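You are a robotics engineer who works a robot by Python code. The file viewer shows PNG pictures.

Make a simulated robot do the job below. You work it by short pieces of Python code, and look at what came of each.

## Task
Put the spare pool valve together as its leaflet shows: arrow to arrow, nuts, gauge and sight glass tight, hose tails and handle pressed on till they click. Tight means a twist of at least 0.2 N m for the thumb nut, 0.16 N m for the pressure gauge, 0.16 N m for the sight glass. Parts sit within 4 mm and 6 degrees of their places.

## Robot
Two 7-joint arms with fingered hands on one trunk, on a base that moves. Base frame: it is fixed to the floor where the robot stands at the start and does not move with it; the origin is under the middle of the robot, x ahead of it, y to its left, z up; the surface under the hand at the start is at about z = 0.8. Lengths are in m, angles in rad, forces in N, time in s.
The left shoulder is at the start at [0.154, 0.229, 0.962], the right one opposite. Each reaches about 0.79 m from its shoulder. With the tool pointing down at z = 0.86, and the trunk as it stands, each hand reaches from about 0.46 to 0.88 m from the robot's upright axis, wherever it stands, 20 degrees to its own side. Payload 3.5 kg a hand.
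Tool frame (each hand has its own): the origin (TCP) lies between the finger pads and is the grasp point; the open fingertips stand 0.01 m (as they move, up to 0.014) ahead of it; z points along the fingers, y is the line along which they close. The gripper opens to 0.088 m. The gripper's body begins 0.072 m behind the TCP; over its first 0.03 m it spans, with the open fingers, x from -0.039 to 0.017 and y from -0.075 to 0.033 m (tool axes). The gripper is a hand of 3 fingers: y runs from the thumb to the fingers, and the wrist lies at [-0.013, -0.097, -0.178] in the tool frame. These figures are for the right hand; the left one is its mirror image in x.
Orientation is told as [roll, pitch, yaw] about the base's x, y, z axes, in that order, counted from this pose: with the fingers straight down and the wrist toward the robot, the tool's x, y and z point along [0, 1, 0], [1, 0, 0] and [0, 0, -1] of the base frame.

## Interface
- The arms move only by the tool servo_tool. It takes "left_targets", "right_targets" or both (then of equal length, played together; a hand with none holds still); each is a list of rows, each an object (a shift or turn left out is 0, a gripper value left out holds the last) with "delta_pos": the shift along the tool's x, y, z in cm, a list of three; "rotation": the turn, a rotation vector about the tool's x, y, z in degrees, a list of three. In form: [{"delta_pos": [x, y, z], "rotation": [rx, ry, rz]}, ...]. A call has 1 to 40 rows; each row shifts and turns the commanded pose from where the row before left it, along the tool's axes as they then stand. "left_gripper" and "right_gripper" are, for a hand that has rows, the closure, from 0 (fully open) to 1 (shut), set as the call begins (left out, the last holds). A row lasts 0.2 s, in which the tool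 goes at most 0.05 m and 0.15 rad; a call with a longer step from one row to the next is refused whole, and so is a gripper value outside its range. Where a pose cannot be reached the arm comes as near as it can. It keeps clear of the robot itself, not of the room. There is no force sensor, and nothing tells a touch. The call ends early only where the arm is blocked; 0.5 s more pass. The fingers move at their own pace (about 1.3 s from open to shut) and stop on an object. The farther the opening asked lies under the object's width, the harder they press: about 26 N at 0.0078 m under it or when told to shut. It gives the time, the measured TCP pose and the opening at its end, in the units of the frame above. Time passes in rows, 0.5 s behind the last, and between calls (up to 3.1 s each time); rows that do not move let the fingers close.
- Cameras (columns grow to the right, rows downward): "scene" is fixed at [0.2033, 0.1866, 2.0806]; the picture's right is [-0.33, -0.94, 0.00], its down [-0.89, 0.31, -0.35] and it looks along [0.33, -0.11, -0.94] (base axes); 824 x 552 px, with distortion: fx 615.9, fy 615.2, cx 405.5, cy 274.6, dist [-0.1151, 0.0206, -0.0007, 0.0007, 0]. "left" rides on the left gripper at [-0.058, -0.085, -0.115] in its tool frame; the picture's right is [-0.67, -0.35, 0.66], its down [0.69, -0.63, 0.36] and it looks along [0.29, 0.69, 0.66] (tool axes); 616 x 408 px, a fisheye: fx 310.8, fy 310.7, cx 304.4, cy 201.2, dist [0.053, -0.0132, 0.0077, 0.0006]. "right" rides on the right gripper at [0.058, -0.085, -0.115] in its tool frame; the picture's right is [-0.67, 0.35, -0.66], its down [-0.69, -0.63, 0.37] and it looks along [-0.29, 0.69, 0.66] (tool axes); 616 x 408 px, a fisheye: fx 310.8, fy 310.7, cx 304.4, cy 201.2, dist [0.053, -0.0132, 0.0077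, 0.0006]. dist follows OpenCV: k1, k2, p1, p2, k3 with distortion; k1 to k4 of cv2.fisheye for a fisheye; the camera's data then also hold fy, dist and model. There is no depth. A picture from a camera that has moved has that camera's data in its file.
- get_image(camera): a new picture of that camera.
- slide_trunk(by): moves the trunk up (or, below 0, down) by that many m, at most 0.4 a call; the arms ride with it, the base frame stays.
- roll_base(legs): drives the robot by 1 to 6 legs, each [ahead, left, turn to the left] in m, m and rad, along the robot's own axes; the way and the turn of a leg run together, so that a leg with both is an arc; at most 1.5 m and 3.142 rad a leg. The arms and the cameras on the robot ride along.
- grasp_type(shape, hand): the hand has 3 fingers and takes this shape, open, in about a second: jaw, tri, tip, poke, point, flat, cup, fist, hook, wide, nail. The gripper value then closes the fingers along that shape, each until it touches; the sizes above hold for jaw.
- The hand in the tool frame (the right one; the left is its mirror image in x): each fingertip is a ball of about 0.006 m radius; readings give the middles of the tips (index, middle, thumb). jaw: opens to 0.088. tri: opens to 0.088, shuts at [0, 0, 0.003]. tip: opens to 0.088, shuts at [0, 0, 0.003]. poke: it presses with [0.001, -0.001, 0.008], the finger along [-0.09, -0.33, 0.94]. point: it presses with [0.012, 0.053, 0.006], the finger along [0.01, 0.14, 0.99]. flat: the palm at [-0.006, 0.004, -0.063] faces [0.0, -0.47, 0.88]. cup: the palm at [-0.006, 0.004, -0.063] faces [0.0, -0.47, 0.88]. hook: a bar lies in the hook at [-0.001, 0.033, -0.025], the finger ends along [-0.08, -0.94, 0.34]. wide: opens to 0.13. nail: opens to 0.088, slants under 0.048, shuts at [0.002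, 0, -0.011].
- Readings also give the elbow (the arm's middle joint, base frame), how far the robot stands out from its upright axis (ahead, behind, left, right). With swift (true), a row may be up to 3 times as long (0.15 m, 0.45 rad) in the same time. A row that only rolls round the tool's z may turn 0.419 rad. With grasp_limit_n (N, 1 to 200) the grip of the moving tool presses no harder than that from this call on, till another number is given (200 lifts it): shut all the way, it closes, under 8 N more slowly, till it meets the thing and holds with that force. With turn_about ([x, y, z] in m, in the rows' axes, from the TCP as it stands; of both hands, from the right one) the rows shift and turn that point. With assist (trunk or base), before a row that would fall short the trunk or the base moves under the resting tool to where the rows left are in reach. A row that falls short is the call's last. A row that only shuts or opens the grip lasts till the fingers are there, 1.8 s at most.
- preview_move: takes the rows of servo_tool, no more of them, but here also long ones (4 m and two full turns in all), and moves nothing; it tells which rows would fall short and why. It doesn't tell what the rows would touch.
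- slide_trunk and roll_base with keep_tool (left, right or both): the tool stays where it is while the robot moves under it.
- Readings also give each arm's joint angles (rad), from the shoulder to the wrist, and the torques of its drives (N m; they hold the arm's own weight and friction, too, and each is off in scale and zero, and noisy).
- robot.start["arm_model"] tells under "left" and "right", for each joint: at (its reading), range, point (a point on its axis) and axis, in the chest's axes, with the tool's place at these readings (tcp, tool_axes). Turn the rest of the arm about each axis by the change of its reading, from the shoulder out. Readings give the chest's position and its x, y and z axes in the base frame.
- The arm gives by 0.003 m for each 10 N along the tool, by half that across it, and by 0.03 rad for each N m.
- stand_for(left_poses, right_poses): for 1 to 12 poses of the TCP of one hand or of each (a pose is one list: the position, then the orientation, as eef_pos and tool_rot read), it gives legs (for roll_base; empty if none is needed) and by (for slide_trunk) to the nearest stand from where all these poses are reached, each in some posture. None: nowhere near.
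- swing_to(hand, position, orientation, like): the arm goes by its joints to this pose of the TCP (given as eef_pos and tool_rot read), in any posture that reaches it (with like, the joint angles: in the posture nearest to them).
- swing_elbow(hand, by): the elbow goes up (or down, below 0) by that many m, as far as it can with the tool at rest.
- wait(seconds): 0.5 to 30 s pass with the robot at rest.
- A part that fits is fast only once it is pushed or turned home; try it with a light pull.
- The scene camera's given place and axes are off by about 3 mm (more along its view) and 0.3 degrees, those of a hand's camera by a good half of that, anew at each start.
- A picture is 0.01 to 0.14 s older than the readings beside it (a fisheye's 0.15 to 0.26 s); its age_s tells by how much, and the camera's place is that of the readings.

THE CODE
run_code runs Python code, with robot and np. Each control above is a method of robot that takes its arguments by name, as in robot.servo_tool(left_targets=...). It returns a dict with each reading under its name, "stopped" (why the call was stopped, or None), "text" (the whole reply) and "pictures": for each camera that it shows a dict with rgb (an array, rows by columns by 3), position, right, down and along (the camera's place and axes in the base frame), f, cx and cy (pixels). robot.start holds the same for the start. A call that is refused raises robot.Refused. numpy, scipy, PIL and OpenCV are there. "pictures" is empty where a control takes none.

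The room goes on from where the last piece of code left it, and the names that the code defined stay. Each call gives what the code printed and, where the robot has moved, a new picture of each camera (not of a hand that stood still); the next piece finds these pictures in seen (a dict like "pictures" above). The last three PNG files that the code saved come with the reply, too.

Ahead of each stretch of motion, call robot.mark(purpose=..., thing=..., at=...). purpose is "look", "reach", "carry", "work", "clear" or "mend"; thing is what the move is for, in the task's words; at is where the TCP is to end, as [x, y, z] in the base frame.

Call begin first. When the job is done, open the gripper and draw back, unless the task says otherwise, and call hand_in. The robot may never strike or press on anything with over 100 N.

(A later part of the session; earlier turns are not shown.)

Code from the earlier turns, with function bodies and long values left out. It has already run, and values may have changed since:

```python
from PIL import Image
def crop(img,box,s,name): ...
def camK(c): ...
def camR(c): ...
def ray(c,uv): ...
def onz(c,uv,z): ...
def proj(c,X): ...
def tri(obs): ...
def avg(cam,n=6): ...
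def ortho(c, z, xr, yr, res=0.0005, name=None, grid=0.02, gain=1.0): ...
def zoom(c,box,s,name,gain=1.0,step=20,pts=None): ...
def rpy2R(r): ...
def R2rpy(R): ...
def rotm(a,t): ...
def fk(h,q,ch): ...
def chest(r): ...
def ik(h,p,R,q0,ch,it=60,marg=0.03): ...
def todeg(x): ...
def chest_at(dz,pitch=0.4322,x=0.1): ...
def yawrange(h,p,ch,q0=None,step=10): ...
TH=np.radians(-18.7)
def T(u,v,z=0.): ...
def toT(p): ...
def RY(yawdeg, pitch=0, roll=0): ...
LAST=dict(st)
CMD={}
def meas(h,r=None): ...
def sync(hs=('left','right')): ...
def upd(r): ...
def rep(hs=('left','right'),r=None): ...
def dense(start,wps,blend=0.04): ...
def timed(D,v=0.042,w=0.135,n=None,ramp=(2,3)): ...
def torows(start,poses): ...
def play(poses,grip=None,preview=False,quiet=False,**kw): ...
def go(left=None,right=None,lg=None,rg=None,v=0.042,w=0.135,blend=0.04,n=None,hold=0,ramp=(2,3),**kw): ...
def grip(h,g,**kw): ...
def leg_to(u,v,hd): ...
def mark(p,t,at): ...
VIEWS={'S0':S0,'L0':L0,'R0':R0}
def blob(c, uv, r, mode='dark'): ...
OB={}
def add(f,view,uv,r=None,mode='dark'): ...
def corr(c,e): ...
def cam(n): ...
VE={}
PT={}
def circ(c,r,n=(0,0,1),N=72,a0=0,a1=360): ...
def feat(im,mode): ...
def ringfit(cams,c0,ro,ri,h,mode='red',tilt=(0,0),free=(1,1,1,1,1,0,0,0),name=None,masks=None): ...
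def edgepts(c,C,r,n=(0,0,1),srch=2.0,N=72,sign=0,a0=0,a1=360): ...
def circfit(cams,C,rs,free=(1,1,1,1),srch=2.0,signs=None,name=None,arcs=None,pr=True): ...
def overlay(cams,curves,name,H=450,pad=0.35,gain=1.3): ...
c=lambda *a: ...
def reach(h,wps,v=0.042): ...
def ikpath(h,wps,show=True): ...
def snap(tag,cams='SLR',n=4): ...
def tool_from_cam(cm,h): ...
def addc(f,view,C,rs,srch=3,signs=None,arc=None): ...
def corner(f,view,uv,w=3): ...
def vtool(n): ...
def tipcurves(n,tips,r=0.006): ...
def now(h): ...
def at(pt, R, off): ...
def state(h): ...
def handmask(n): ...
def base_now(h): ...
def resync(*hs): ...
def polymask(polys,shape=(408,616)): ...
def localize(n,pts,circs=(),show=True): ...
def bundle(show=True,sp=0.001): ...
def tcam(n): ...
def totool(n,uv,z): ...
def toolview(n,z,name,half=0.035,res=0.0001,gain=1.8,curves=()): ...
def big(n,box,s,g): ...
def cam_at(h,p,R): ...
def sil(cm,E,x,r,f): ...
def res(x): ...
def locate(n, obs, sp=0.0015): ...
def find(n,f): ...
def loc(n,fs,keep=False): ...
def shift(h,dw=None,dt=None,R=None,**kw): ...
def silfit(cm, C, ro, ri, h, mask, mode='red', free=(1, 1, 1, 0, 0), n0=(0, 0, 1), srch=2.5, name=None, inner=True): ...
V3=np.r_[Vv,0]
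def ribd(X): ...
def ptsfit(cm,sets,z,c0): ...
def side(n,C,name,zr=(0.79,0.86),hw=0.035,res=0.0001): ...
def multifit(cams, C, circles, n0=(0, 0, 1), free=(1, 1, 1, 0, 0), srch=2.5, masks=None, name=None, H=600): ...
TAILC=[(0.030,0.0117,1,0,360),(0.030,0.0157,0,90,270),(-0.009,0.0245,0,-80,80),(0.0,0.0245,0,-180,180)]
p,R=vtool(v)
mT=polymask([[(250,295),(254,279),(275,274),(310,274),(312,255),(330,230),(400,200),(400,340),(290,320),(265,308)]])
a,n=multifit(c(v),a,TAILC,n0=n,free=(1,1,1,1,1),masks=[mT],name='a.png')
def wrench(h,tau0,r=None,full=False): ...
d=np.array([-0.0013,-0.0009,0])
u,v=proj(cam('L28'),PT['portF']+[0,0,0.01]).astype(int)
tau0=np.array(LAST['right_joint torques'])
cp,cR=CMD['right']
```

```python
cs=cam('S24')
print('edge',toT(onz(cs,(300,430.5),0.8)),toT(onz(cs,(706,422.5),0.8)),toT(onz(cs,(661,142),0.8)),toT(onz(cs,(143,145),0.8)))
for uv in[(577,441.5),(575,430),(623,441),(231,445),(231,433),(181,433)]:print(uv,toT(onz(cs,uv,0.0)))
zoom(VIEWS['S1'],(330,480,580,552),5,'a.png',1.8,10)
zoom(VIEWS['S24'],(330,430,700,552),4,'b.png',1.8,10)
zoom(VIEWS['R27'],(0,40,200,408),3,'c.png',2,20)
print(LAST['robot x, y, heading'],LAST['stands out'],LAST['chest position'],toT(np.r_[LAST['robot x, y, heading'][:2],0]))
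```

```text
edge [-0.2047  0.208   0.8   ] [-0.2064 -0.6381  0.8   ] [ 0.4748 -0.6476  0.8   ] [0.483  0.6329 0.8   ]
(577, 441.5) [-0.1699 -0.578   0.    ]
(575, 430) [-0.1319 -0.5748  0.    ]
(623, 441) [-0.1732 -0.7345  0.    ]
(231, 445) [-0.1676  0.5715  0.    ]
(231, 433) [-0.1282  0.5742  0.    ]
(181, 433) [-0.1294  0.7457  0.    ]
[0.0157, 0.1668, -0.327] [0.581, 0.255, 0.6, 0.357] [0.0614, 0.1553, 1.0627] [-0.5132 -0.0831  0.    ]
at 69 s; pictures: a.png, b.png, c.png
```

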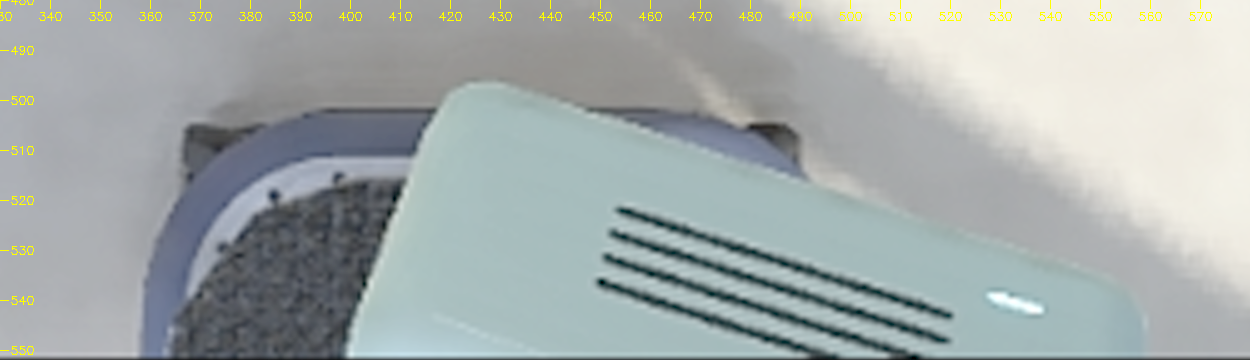

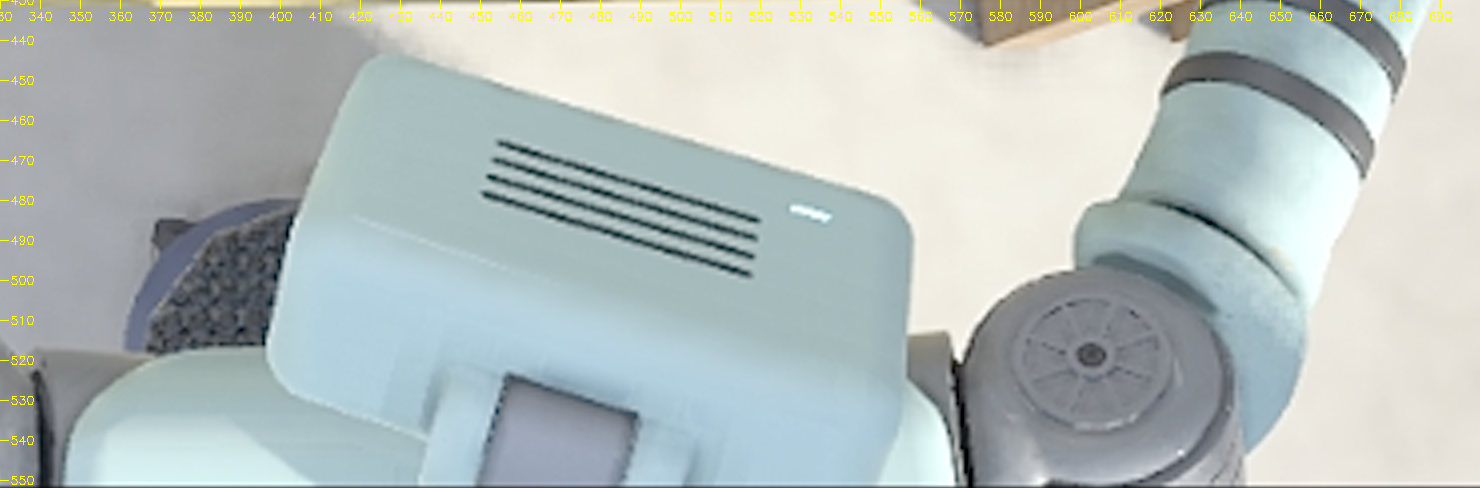

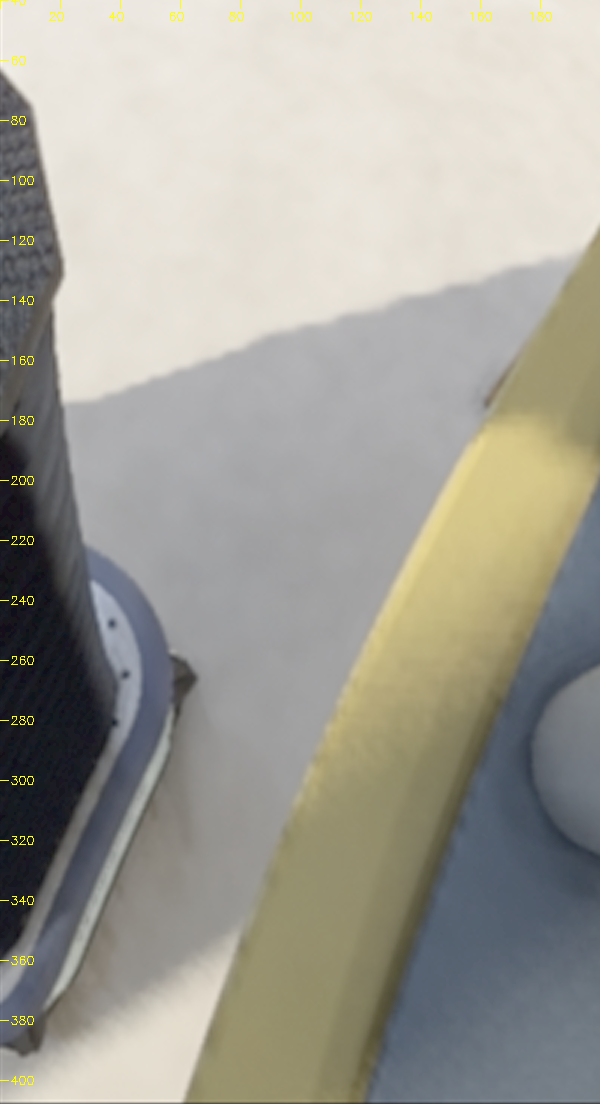

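```python
cs=cam('S24')
for z in(0.1,0.2):print('base',z,[ (toT(onz(cs,uv,z))[:2]-[-0.5792,-0.0545*0-0.0797]).round(3) for uv in[(410,501.5),(367,505),(489,505),(359,545),(372,513)]])
for z in(0.75,0.85,0.95):print('col',z,[(toT(onz(cs,uv,z))[:2]-[-0.5132,-0.0831]).round(3) for uv in[(403,482.5),(385,488),(376,497),(367,512)]])
print('R27 col',[ (toT(onz(cam('R27'),(21,130),z))[:2]-[-0.5132,-0.0831]).round(3) for z in(0.7,0.75,0.8,0.85)])
X,r=tri([(cam('R27'),(21,130)),(cs,(385,488))]);print(X,toT(X)[:2]-[-0.5132,-0.0831],r)
zoom(VIEWS['S0'],(380,430,640,552),5,'a.png',2,10)
zoom(VIEWS['L16'],(500,0,616,120),7,'b.png',2.2,10)
for yaw in(30,):
  for p in[T(0.4015,-0.5614,0.832)]:
    print(robot.stand_for(right_poses=[list(p)+[0,0,float(np.radians(yaw)+TH)],list(p+[0,0,0.08])+[0,0,float(np.radians(yaw)+TH)]])['text'])
```

```text
base 0.1 [array([0.231, 0.06 ]), array([0.222, 0.192]), array([ 0.216, -0.181]), array([0.105, 0.215]), array([0.198, 0.176])]
base 0.2 [array([0.231, 0.061]), array([0.222, 0.186]), array([ 0.217, -0.168]), array([0.112, 0.208]), array([0.2  , 0.171])]
col 0.75 [array([0.205, 0.082]), array([0.195, 0.119]), array([0.177, 0.138]), array([0.147, 0.156])]
col 0.85 [array([0.203, 0.081]), array([0.193, 0.116]), array([0.177, 0.133]), array([0.149, 0.15 ])]
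col 0.95 [array([0.2  , 0.081]), array([0.191, 0.113]), array([0.176, 0.129]), array([0.151, 0.144])]
R27 col [array([0.147, 0.171]), array([0.169, 0.147]), array([0.192, 0.123]), array([0.214, 0.1  ])]
[0.2381 0.2164 0.809 ] [0.1947 0.1182] [array([-1.8,  0.3]), array([-0.5, -0.5])]
legs: [[0.225, -0.225, 0.0], [0.0, 0.0, 0.262]]
by: 0.0
at 69 s; pictures: scene, a.png, b.png
```

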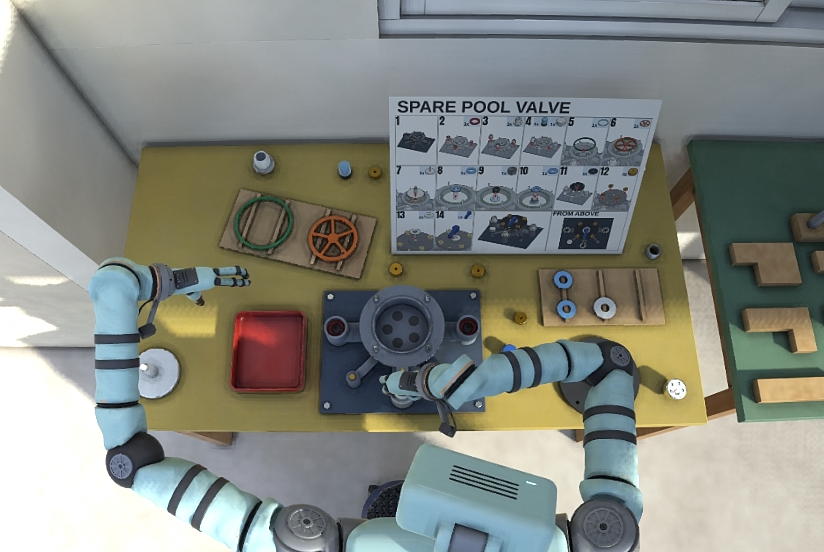

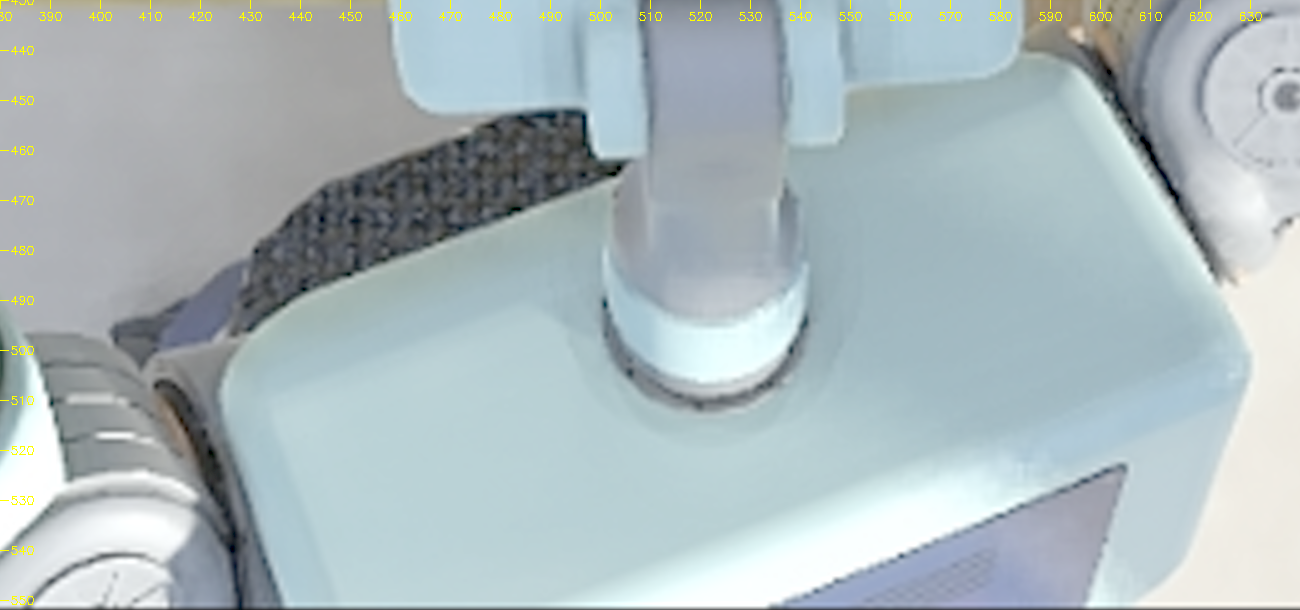

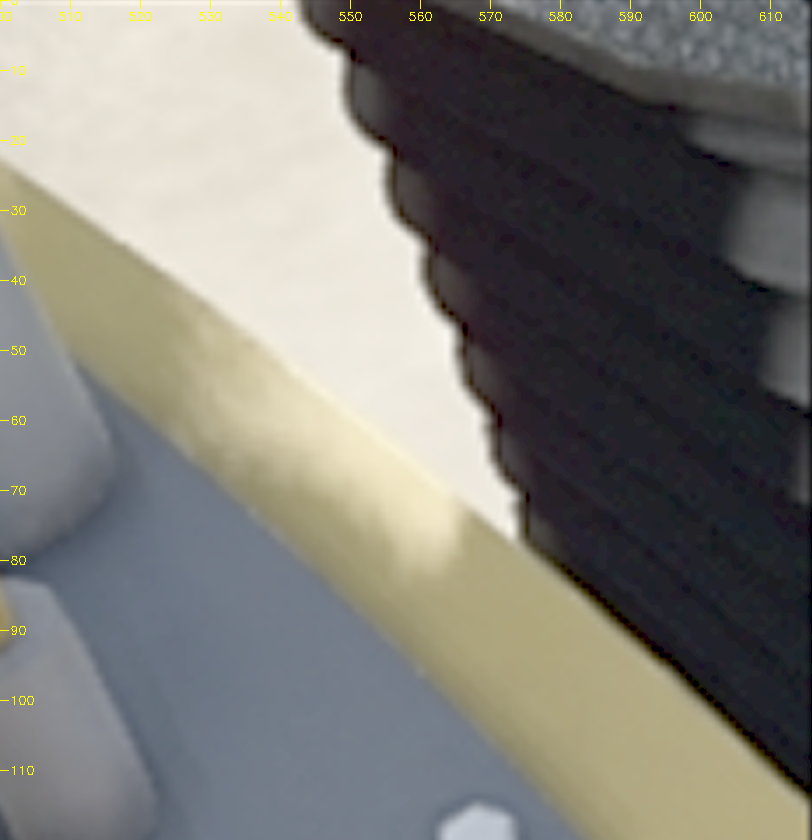

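```python
cp,cR=CMD['right']
mark('clear','hose tail',cp+[0,0,0.07])
play({'right':[(cp-[0,0,0.003],cR)]*3},{'right':0.36},quiet=True)
go(right=[(cp+[0,0,0.075],None)])
t3=T(0.4015,-0.5614,0.829)
mark('reach','hose tail',t3)
r=upd(robot.roll_base(legs=[leg_to(-0.457,-0.46,40)]));print(r['robot x, y, heading'],r['stopped'],toT(np.r_[r['robot x, y, heading'][:2],0]));sync()
R=RY(30);g=at(t3,R,[-0.0025,-0.001,0.003])
wps=[(T(0.05,-0.60,0.94),RY(35)),(T(0.30,-0.605,0.91),R),(g+[0,0,0.05]-0.012*V3,R),(g,R)]
ikpath('right',wps);reach('right',wps)
```

```text
t 71.4 stopped None
right p [0.3952 0.1251 0.9674] T [-0.1404 -0.001 ] rpyT [-0.2 -0.1 75. ] dev mm [ 0.8 -0.8 -0.1] deg [-0.02 -0.14  0.02] w 0.0562
   q [ 1.653  0.604 -0.922  2.117  1.806 -1.574  0.998] elb [0.308, -0.2336, 1.0599] tau [13.51, 3.65, 8.71, -0.4, -0.22, 0.16, -0.06]
[-0.0521, -0.21, 0.375] None [-0.4567 -0.4618  0.    ]
[ 0.05 -0.6   0.94] e 0.0000 [-1.12  1.17  1.4   2.48  1.8  -1.17  0.8 ] elb [-0.2  -0.89  1.11]
[ 0.3   -0.605  0.91 ] e 0.0000 [-0.96  1.86  0.92  1.44  2.09 -0.8   0.25] elb [-0.03 -0.79  1.15]
[ 0.401 -0.571  0.882] e 0.0240 [-1.12  2.32  0.64  0.93  2.83 -0.61 -0.26] elb [ 0.03 -0.67  1.15]
[ 0.401 -0.559  0.832] e 0.0392 [-1.12  2.38  0.52  1.04  2.83 -0.4  -0.27] elb [ 0.03 -0.66  1.15]
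right hand would fall short: row 2, 3, 4, 5, 6 (row 2: joint 4 at its end (1 is at the shoulder); short by 0.041 m and 0.122 rad; another posture of the arm reaches the last pose; with assist the robot looks for a place from which the rows are in reach)
at 74 s; pictures: scene, right, left
```

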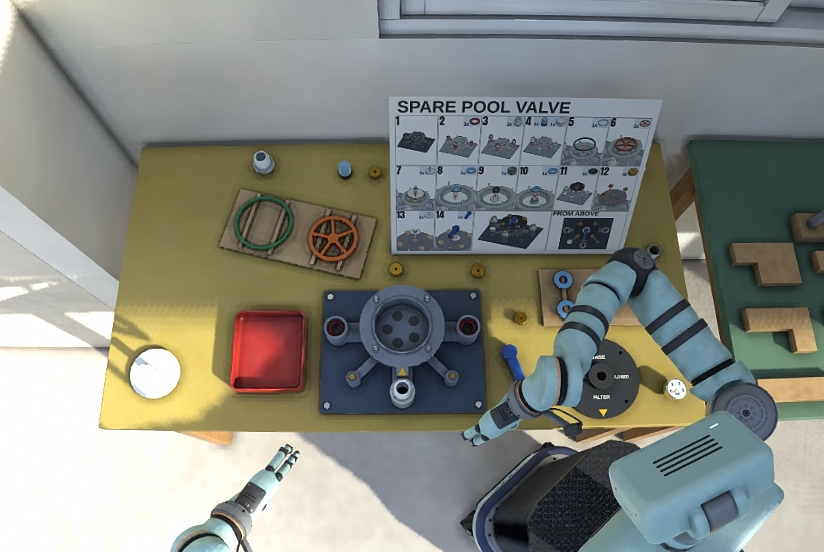

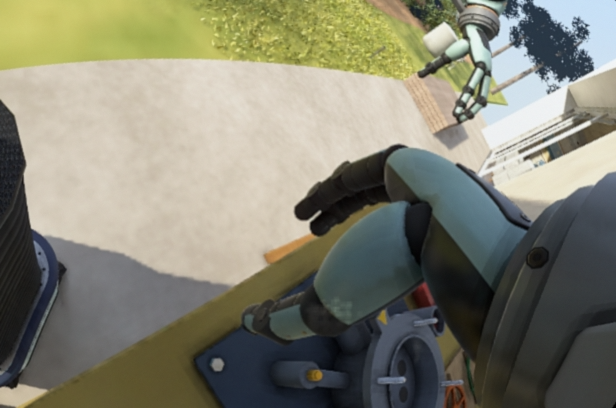

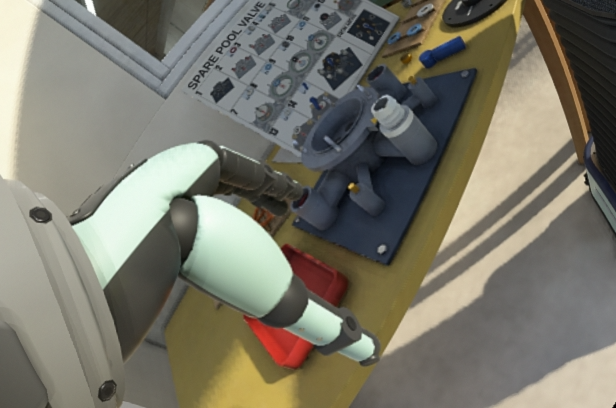

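```python
sh=toT(fk('right',LAST['right_joint angles'],chest(LAST))[2][1]);print(sh,toT(CMD['right'][0]))
def arcp(az,r,z,yaw):return (T(sh[0]+r*np.cos(np.radians(az)),sh[1]+r*np.sin(np.radians(az)),z),RY(yaw))
wps=[arcp(65,0.45,0.97,85),arcp(40,0.46,0.97,62),arcp(15,0.43,0.97,42),arcp(-3,0.44,0.96,30),(T(0.31,-0.605,0.92),R),(g+[0,0,0.05]-0.012*V3,R),(g,R)]
ikpath('right',wps)
go(right=wps,preview=True)
```

```text
[-0.2257 -0.5691  1.0719] [-0.2231 -0.1583  0.9669]
[-0.036 -0.161  0.97 ] e 0.0001 [ 1.53  0.92 -0.85  1.96  1.76 -1.59  1.04] elb [ 0.07 -0.51  1.06]
[ 0.127 -0.273  0.97 ] e 0.0001 [ 1.31  1.32 -0.71  1.9   1.78 -1.5   0.95] elb [ 0.07 -0.64  1.07]
[ 0.19  -0.458  0.97 ] e 0.0000 [ 0.86  2.   -0.61  1.99  1.92 -0.98  0.75] elb [-0.03 -0.77  1.18]
[ 0.214 -0.592  0.96 ] e 0.0001 [ 0.91  2.32 -1.04  1.94  2.17 -0.62  0.33] elb [-0.1  -0.79  1.23]
[ 0.31  -0.605  0.92 ] e 0.0000 [ 0.92  1.98 -1.01  1.49  2.21 -0.76  0.16] elb [-0.02 -0.78  1.16]
[ 0.401 -0.571  0.882] e 0.0000 [ 1.11  1.52 -0.94  0.9   2.1  -1.01  0.05] elb [ 0.05 -0.7   1.08]
[ 0.401 -0.559  0.832] e 0.0001 [ 1.05  1.45 -0.95  0.89  2.06 -0.9   0.03] elb [ 0.05 -0.7   1.05]
26 rows: every row is in reach
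right fingertips at the last pose, as now bent (base frame): [[0.761, -0.566, 0.83], [0.764, -0.58, 0.829], [0.695, -0.585, 0.83]]
at 74 s; pictures: scene
```

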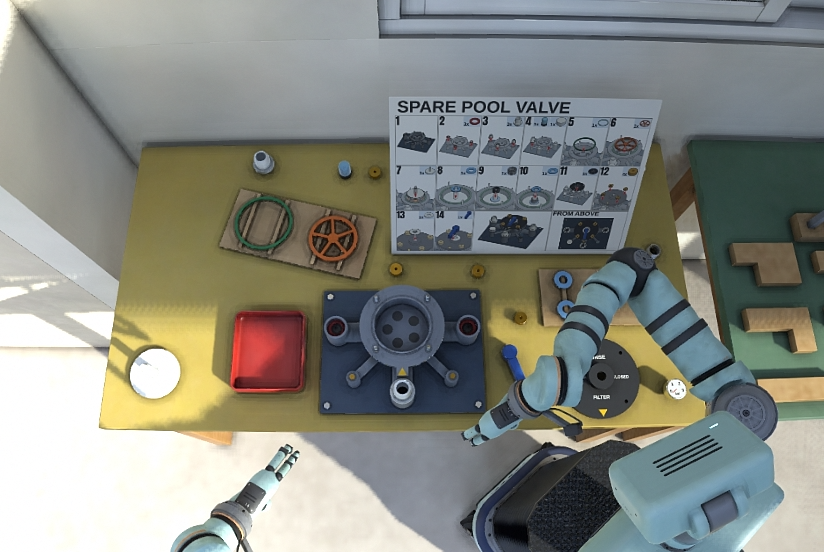

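```python
resync('right')
wps=[arcp(65,0.45,0.97,85),arcp(40,0.45,0.97,62),arcp(15,0.415,0.97,42),arcp(-4,0.43,0.96,30),(T(0.31,-0.605,0.92),R),(T(0.392,-0.572,0.885),R)]
go(right=wps,rg=0.33)
snap('31','SR')
zoom(VIEWS['R31'],(0,0,460,408),2.5,'a.png',1.4)
```

```text
t 80.3 stopped None
right p [ 0.7175 -0.585   0.8863] T [ 0.3926 -0.5702] rpyT [-0.1  0.1 30.2] dev mm [1.1 1.5 1.3] deg [-0.13  0.09  0.16] w 0.0576
   q [ 1.101  1.606 -0.984  1.023  2.115 -0.974  0.098] elb [0.3357, -0.6141, 1.0897] tau [8.98, 11.76, 8.02, -0.77, 0.01, 0.29, -0.05]
at 80 s; pictures: scene, right, a.png
```

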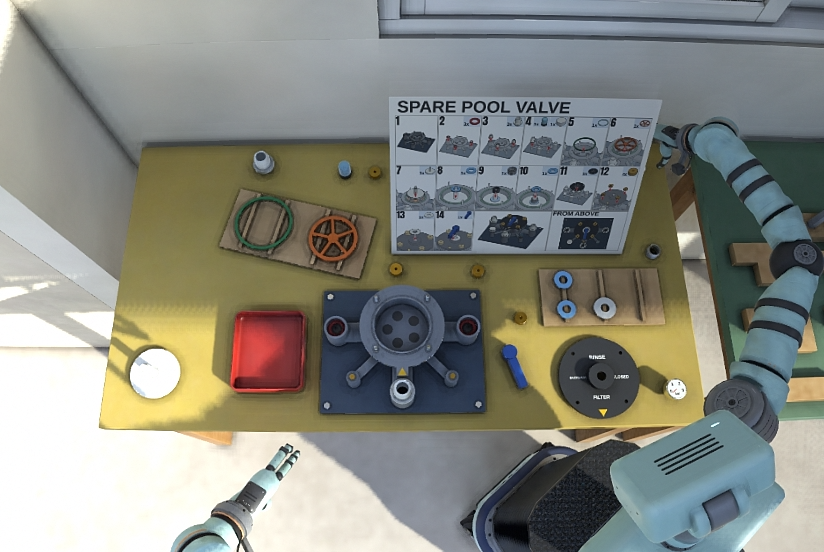

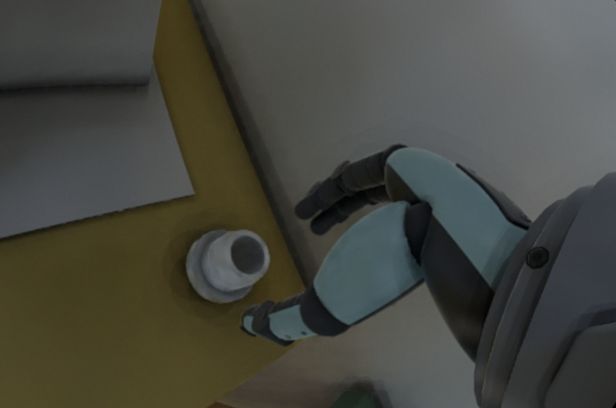

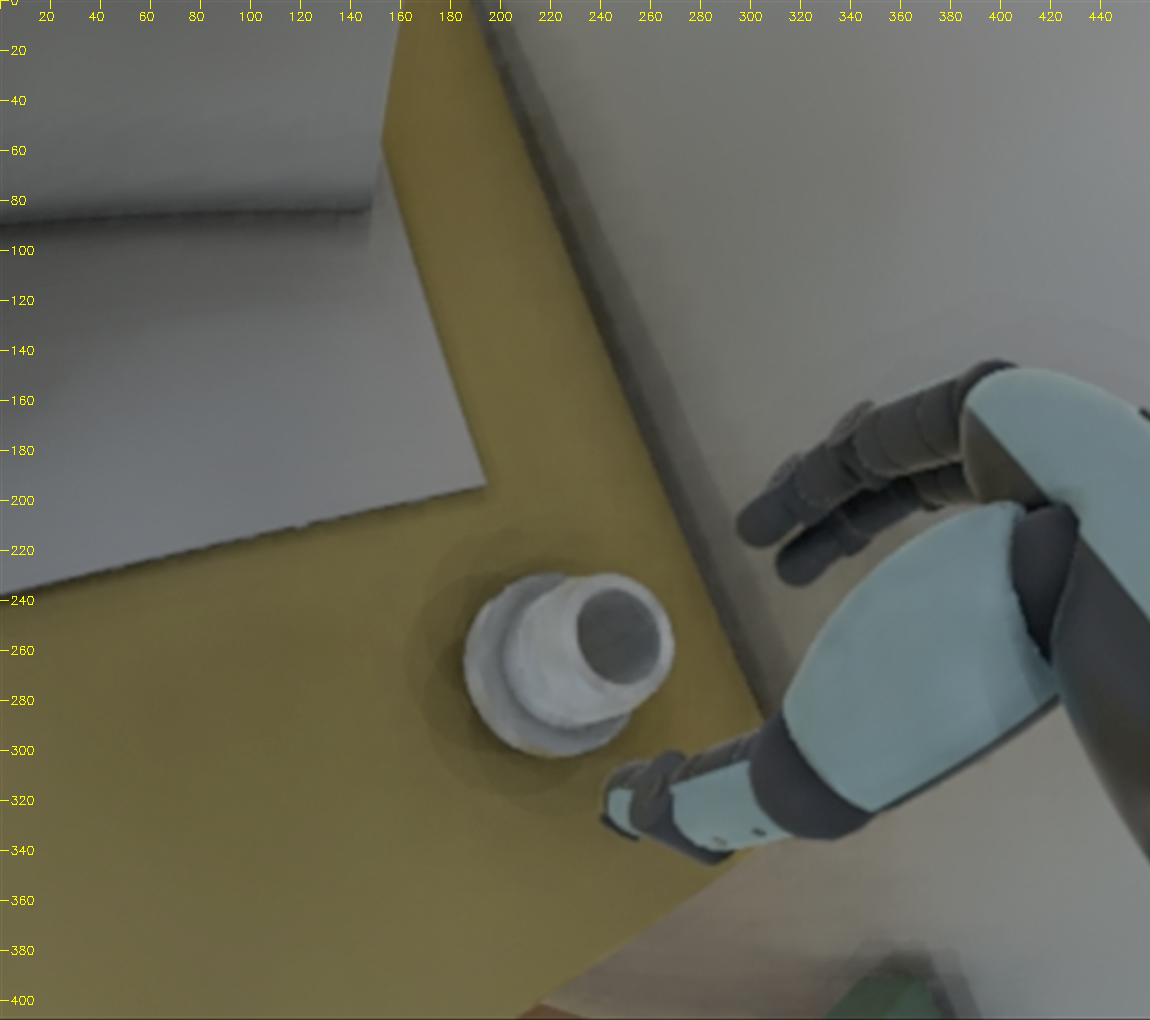

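```python
v='R31';a0=onz(cam(v),(247,254),0.851)-[0,0,0.03]
a,n=multifit(c(v),a0,TAILC,srch=3,name='a.png');p,R=vtool(v);tl=R.T@(a-p);print(toT(a),tl,p,meas('right')[0])
a2,n=multifit(c(v),a0,TAILC,free=(1,1,0,0,0),srch=3);print(toT(a2),R.T@(a2-p))
```

```text
fit [ 0.7212 -0.5774  0.8207] [0. 0. 1.] med 0.17 180
[ 0.3936 -0.5619  0.8207] [0.0087 0.0073 0.065 ] [ 0.716  -0.5873  0.8857] [ 0.7175 -0.585   0.8863]
fit [ 0.721  -0.5774  0.821 ] [0. 0. 1.] med 0.19 182
[ 0.3934 -0.5619  0.821 ] [0.0088 0.0072 0.0647]
at 80 s; pictures: a.png
```

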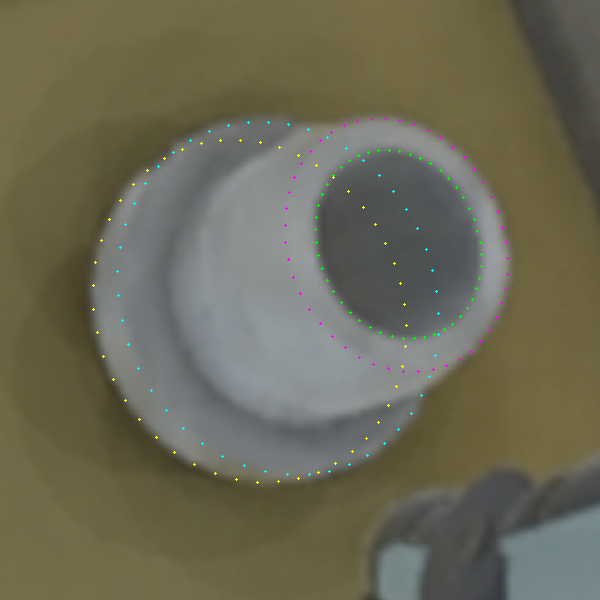

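```python
resync('right');cp,cR=CMD['right'];d=cR@(tl-np.array([-0.003,-0.0012,0.0108]))
go(right=[(cp+np.r_[d[:2],-0.02],None),(cp+d,None)],v=0.02,rg=0.38,blend=0.01)
snap('32','R');tc=tcam('R32')
mT0=polymask([[(244,305),(250,297),(275,293),(304,285),(312,255),(330,230),(400,200),(400,340),(244,340)]])
def inhand(n,C,circles,mask,free=(1,1,1,0,0),srch=3,name=None,n0=None):
    p,R=vtool(n);a,nn=multifit([cam(n)],p+R@np.array(C),circles,n0=R@np.array(n0 if n0 is not None else [0,0,-1.]),free=free,masks=[mask],srch=srch,name=name)
    print('  in hand',R.T@(a-p),(R.T@nn).round(3));return R.T@(a-p),R.T@nn
off,_=inhand('R32',[-0.003,-0.0012,0.0108],TAILC,mT0,srch=5,name='a.png')
```

```text
t 81.8 stopped None
right p [ 0.7241 -0.5741  0.8302] T [ 0.3953 -0.5578] rpyT [-0.1  0.1 30.2] dev mm [ 1.5 -1.  -1.6] deg [-0.05 -0.08  0.04] w 0.0537
   q [ 1.037  1.511 -0.99   0.986  2.054 -0.857  0.072] elb [0.3446, -0.6033, 1.0619] tau [9.76, 12.33, 7.57, -0.6, -0.08, 0.37, 0.0]
fit [ 0.7251 -0.5781  0.818 ] [ 0.005 -0.001  1.   ] med 0.27 89
  in hand [-0.0049 -0.0005  0.0125] [ 0. -0. -1.]
at 82 s; pictures: scene, right, a.png
```

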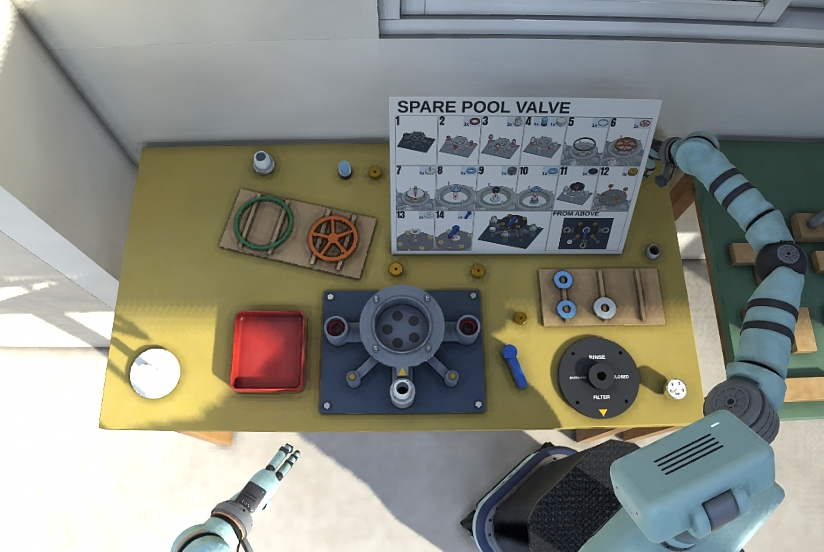

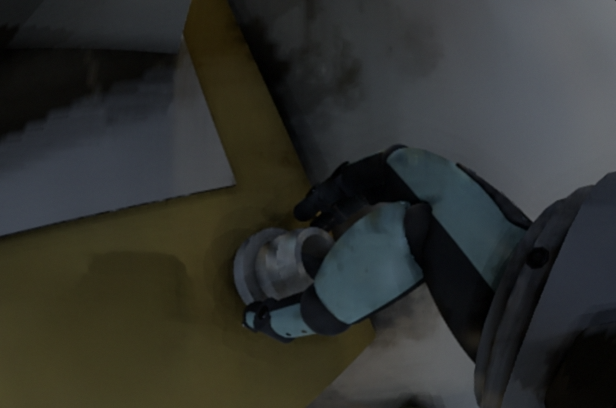

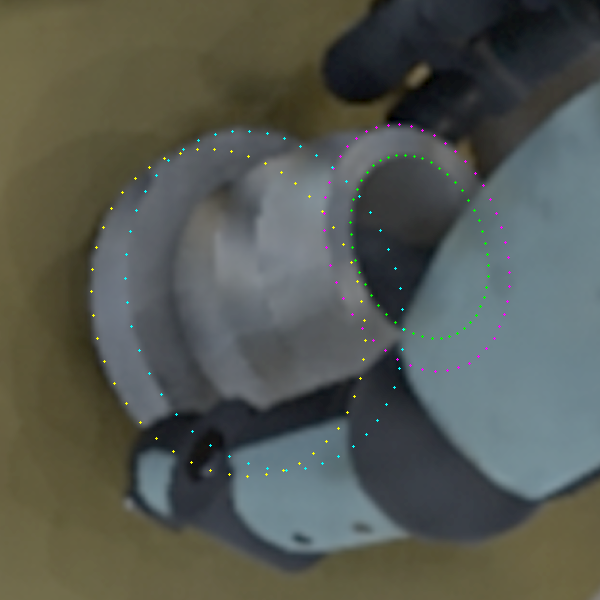

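```python
grip('right',1.0,grasp_limit_n=20)
resync('right');cp,cR=CMD['right']
mark('carry','hose tail',np.r_[PT['portR'][:2],0.89])
go(right=[(cp+[0,0,0.035]-0.005*V3,None),(T(0.32,-0.605,0.90),None),(T(0.20,-0.60,0.95),None)],blend=0.03)
print(LAST['right_fingertips'],LAST['right_grip_width'])
assert LAST['right_grip_width']>0.018
r=upd(robot.roll_base(legs=[leg_to(-0.515,-0.08,0)]));print(r['robot x, y, heading'],r['stopped'],toT(np.r_[r['robot x, y, heading'][:2],0]));sync()
print(toT(CMD['right'][0]),toT(CMD['left'][0]))
snap('33','R')
off,nt=inhand('R33',[-0.003,-0.0012,0.0105],TAILC,mT,free=(1,1,1,1,1),srch=4,name='a.png')
R=RY(10);g=at(np.r_[PT['portR'][:2],0.898],R,off)
wps=[(np.r_[g[:2],0.95]-0.03*V3,R),(g,R)]
ikpath('right',wps)
```

```text
t 83.1 stopped None
right p [ 0.7242 -0.5737  0.8301] T [ 0.3953 -0.5574] rpyT [-0.1  0.1 30.2] dev mm [ 1.6 -0.6 -1.7] deg [-0.05 -0.08  0.04] w 0.0336
   q [ 1.038  1.51  -0.991  0.984  2.053 -0.855  0.072] elb [0.3444, -0.6047, 1.0595] tau [9.46, 10.93, 7.3, -0.91, -0.05, 0.17, -0.07]
tips [[0.0048, 0.0195, 0.0025], [-0.0093, 0.0239, 0.0032], [0.0004, -0.0248, 0.0027]]
t 85.9 stopped None
right p [ 0.5229 -0.5506  0.9506] T [ 0.1972 -0.6001] rpyT [ 0.2 -0.2 30. ] dev mm [-2.7  0.8  0.6] deg [ 0.33 -0.29 -0.09] w 0.0289
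   q [ 0.944  2.396 -1.11   2.018  2.185 -0.559  0.284] elb [0.1628, -0.6344, 1.2396] tau [3.05, 8.92, 7.54, -2.3, -0.04, 0.32, -0.07]
[[0.0048, 0.0195, 0.0025], [-0.0102, 0.0235, 0.0024], [-0.0005, -0.0243, 0.0016]] 0.0289
[0.0155, 0.1703, -0.318] None [-0.5145 -0.0799  0.    ]
[-0.1009 -0.6047  0.951 ] [0.0256 0.3368 1.0003]
fit [ 0.2351 -0.4653  0.9412] [ 0.005 -0.004  1.   ] med 0.23 94
  in hand [-0.0055 -0.0008  0.0101] [ 0.002  0.005 -1.   ]
[-0.006 -0.162  0.95 ] e 0.1222 [-1.12  2.54  1.58  2.1   1.57 -1.27  1.69] elb [-0.23 -0.49  1.17]
[-0.006 -0.132  0.908] e 0.0667 [-1.12  2.54  1.47  2.13  1.39 -1.09  1.72] elb [-0.23 -0.5   1.17]
at 89 s; pictures: scene, right, left, a.png
```

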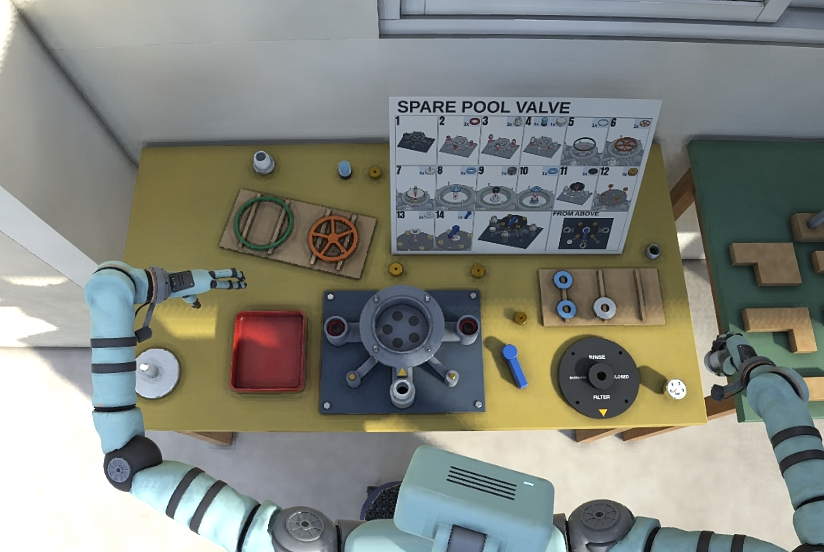

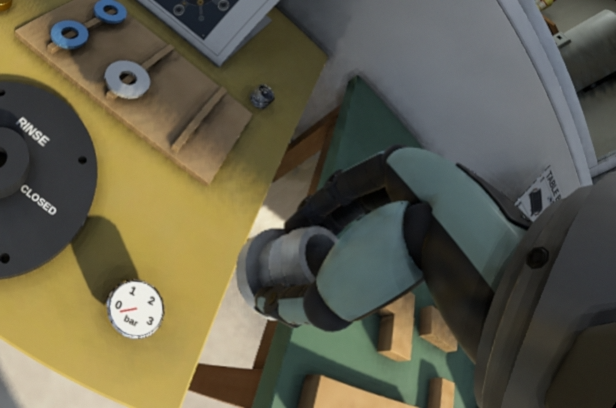

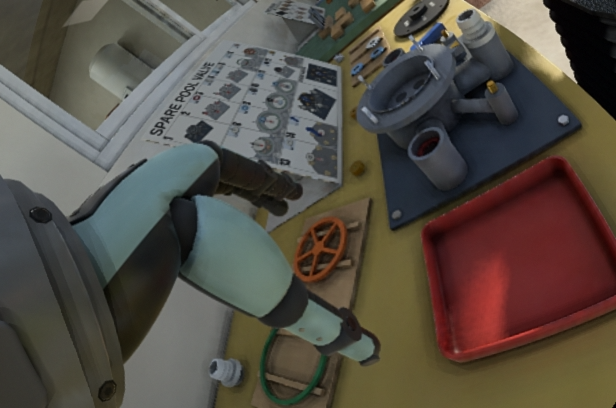

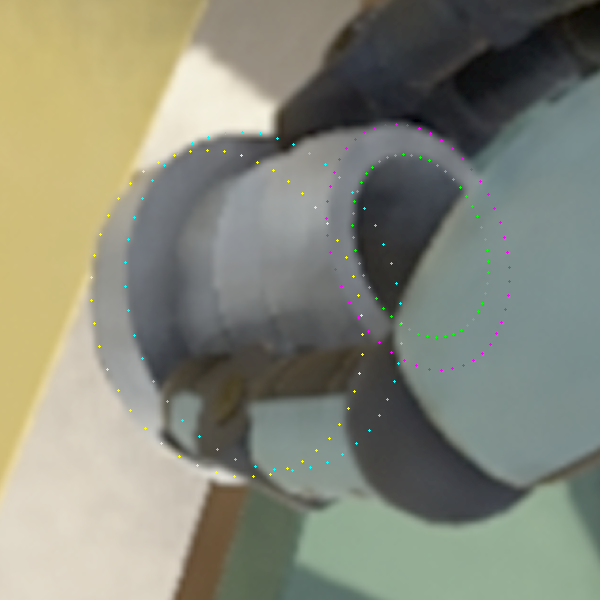

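```python
resync('right')
R=RY(20);g=at(np.r_[PT['portR'][:2],0.898],R,off)
wps=[(T(0.07,-0.47,0.95),RY(5)),(T(0.06,-0.27,0.945),RY(15)),(np.r_[g[:2],0.94],R),(g,R)]
ikpath('right',wps)
go(right=wps,preview=True)
```

```text
[ 0.07 -0.47  0.95] e 0.0000 [ 1.01  1.5  -0.51  1.69  1.76 -1.38  0.79] elb [-0.29 -0.59  1.07]
[ 0.06  -0.27   0.945] e 0.0002 [ 1.31  1.16 -0.72  1.92  1.62 -1.64  1.23] elb [-0.2  -0.53  1.04]
[-0.007 -0.132  0.94 ] e 0.0002 [ 1.51  0.89 -0.92  2.08  1.61 -1.84  1.67] elb [-0.14 -0.45  1.05]
[-0.007 -0.132  0.908] e 0.0001 [ 1.43  0.87 -0.94  2.09  1.5  -1.81  1.66] elb [-0.15 -0.45  1.03]
17 rows: every row is in reach
right fingertips at the last pose, as now bent (base frame): [[0.499, -0.036, 0.906], [0.502, -0.051, 0.906], [0.455, -0.043, 0.907]]
at 89 s; pictures: scene
```

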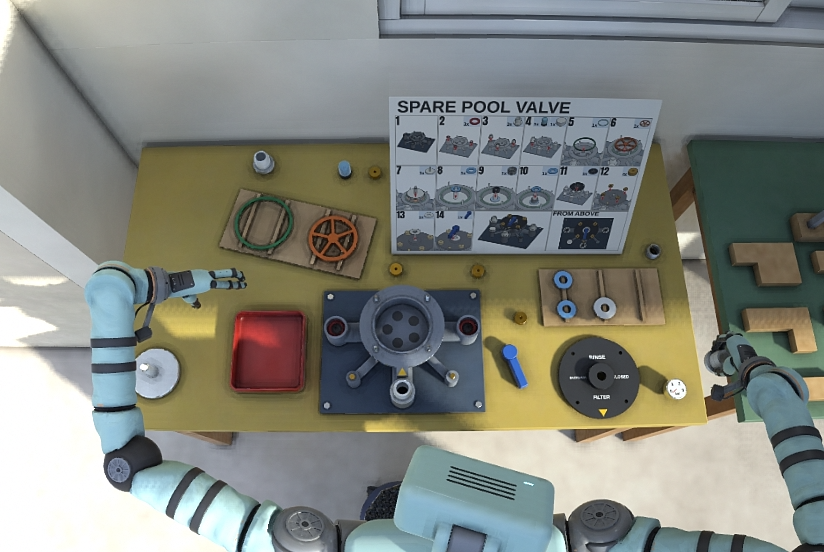

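```python
go(right=wps,blend=0.06)
snap('34','SLR');v='R34'
off,nt=inhand(v,off,TAILC,mT,free=(1,1,1,1,1),srch=3)
p,R=loc(v,['h1','h2','h3'])
x=circfit(c(v),PT['portR'],[0.024,0.0191],free=(1,1,0,0),srch=2,signs=[0,1],arcs=[(90,240)])
print('end-port',(p+R@(off-0.021*nt)-PT['portR'])*1e3,(p+R@(off-0.021*nt)-x[:3])*1e3)
overlay(c(v),[circ(PT['portR'],0.024,N=40),circ(PT['portR'],0.0191,N=40),circ(p+R@off-[0,0,0.009],0.0245,N=40)],'a.png',700,0.3,1.7)
```

```text
t 92.6 stopped None
right p [ 0.4782 -0.0427  0.9085] T [-0.008  -0.1333] rpyT [ 0.  -0.1 20.1] dev mm [-1.6 -0.9  0.4] deg [ 0.   -0.06  0.13] w 0.024
   q [ 1.471  0.899 -0.974  2.124  1.517 -1.796  1.695] elb [0.2448, -0.306, 1.0366] tau [12.96, 3.85, 8.73, 0.43, -0.45, 0.03, -0.05]
fit [ 0.4786 -0.0516  0.8965] [0.025 0.068 0.997] med 0.29 52
  in hand [-0.0081  0.0002  0.0118] [ 0.067  0.026 -0.997]
R34 corr [ 0.4 -0.3 -2.6] [0.06 0.   0.03] {'h1': 5.0, 'h2': 0.1, 'h3': 0.7}
  tool [ 0.4769 -0.0428  0.9103] [-0.0092 -0.1338]
c [ 0.4777 -0.0483  0.8711] T [-0.0066 -0.1388] r [24.  19.1] med 0.23 112
end-port [-2.3171 -4.9698  6.5716] [-0.9708 -3.9196  6.5716]
at 93 s; pictures: scene, right, a.png
```

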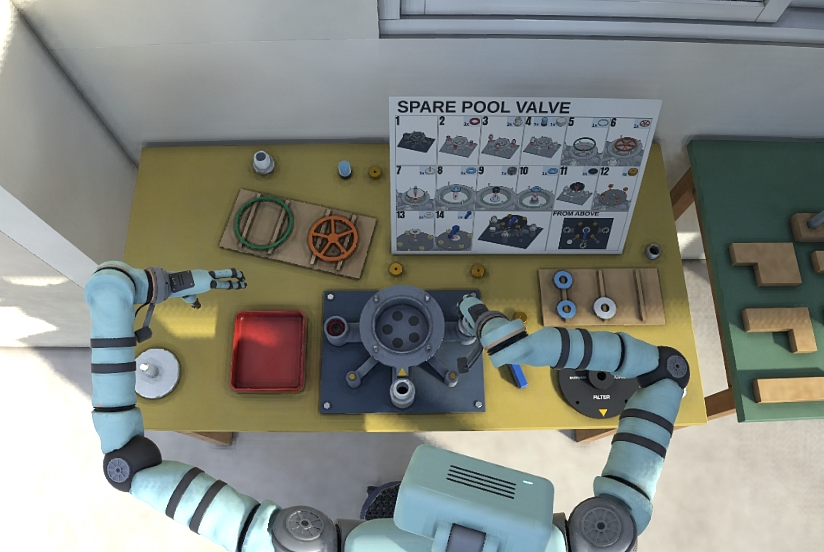

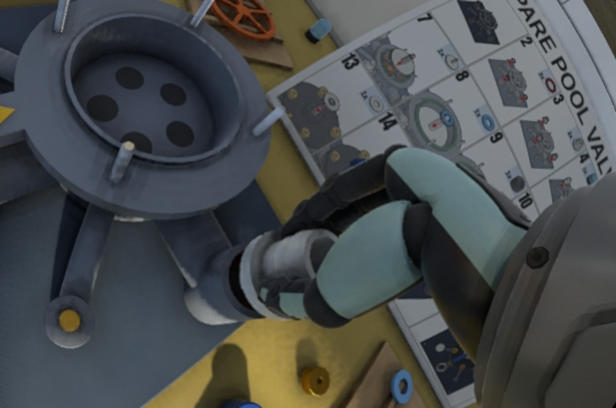

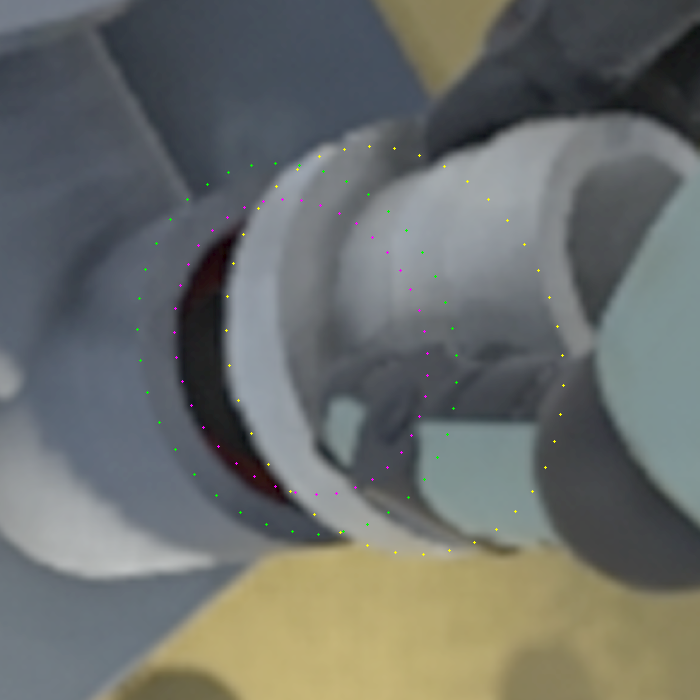

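```python
v='R34'
OB.setdefault('sgstud',{})
locate(v,{'h2':find(v,'h2'),'h3':find(v,'h3'),'h4':find(v,'h4'),'h0':find(v,'h0'),'nutC':find(v,'nutC'),'sgstud':blob(cam(v),(69,321),10,'yellow'),'portR':proj(cam(v),x[:3])})
p,R=vtool(v)
mT2=polymask([[(252,295),(256,279),(275,274),(310,274),(314,255),(332,230),(400,200),(400,340),(290,318),(267,309)]])
for c0 in([-0.0075,-0.0005,0.0105],[-0.009,0.0,0.011]):
    off,nt=inhand(v,c0,TAILC,mT2,free=(1,1,1,1,1),srch=3.5,name='a.png')
    print('end-port',(p+R@(off-0.021*nt)-PT['portR'])*1e3)
print(LAST['right_fingertips'])
loc('L33',['portL','boltNL','boltFL','nutA']);VE['L34']=VE['L33'].copy()
a=p+R@off;n=R@nt
overlay(c('L34','S34'),[circ(a+dz*n,r,n,40) for dz,r in[(0,0.0245),(-0.009,0.0245),(-0.021,0.0185)]]+[circ(PT['portR'],0.024,N=40)],'b.png',600,0.2,1.4)
```

```text
R34 corr [-0.4 -1.6 -0.6] [ 0.01  0.04 -0.11] {'h2': 0.5, 'h3': 0.6, 'h4': 0.9, 'h0': 0.4, 'nutC': 0.3, 'sgstud': 0.7, 'portR': 0.4}
  tool [ 0.4787 -0.0421  0.9091] [-0.0077 -0.1326]
fit [ 0.478  -0.0494  0.8996] [ 0.007 -0.018  1.   ] med 0.27 81
  in hand [-0.0072 -0.0009  0.0095] [-0.021  0.006 -1.   ]
end-port [-1.2007 -1.6888  7.5685]
fit [ 0.478  -0.0493  0.8997] [ 0.004 -0.018  1.   ] med 0.27 83
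  in hand [-0.0072 -0.0009  0.0093] [-0.02   0.003 -1.   ]
end-port [-1.1716 -1.6567  7.6876]
[[0.0045, 0.0144, 0.0033], [-0.0104, 0.0196, 0.0036], [-0.0003, -0.0192, 0.002]]
Traceback (most recent call last):
  File "code73", line 11, in <module>
    loc('L33',['portL','boltNL','boltFL','nutA']);VE['L34']=VE['L33'].copy()
    ~~~^^^^^^^^^^^^^^^^^^^^^^^^^^^^^^^^^^^^^^^^^^
  File "code27", line 30, in loc
    for it in range(2 if False else 1):o={f:find(n,f) for f in fs};r=locate(n,o)
                                            ~~~~^^^^^
  File "code27", line 25, in find
    cm=cam(n);k=FT.get(f,('corner',));uv=proj(cm,PT[f]);px=np.linalg.norm(PT[f]-cm['position'])/cm['f']
  File "code10", line 64, in cam
    def cam(n): return corr(corr(VIEWS[n],CAL[n[0]]),VE.get(n,np.zeros(6)))
                                 ~~~~~^^^
KeyError: 'L33'
at 93 s; pictures: a.png
```

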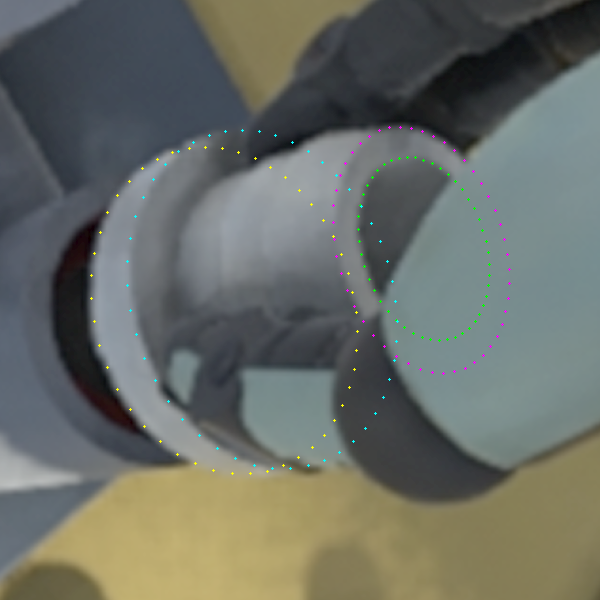

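```python
tau0=np.array(LAST['right_joint torques'])
resync('right');cp,cR=CMD['right'];d=np.array([0.0013,0.0019,0])
go(right=[(cp+d+[0,0,-0.004],None),(cp+d+[0,0,-0.0145],None)],v=0.004,blend=0.002,grasp_limit_n=14)
print(wrench('right',tau0),LAST['right_fingertips'])
snap('35','LR')
u,v=proj(cam('L35'),PT['portR']+[0,0,0.01]).astype(int)
Image.fromarray(np.hstack([big('R35',(185,195,345,355),4,1.6),big('L35',(u-32,v-32,u+32,v+32),10,1.4)])).save('c.png')
```

```text
t 94.3 stopped None
right p [ 0.48   -0.0379  0.8952] T [-0.0078 -0.1282] rpyT [ 0.  -0.1 20.1] dev mm [0.5 3.3 1.3] deg [ 0.01 -0.04  0.05] w 0.026
   q [ 1.445  0.88  -0.99   2.114  1.471 -1.782  1.689] elb [0.2446, -0.3039, 1.0284] tau [13.9, 3.72, 8.83, 0.36, -0.39, -0.01, 0.02]
[-0.45 -0.09  0.77  0.02  0.01 -0.04] [[0.0045, 0.0144, 0.0033], [-0.0088, 0.0209, 0.0031], [-0.001, -0.0194, 0.0021]]
at 94 s; pictures: scene, right, c.png
```

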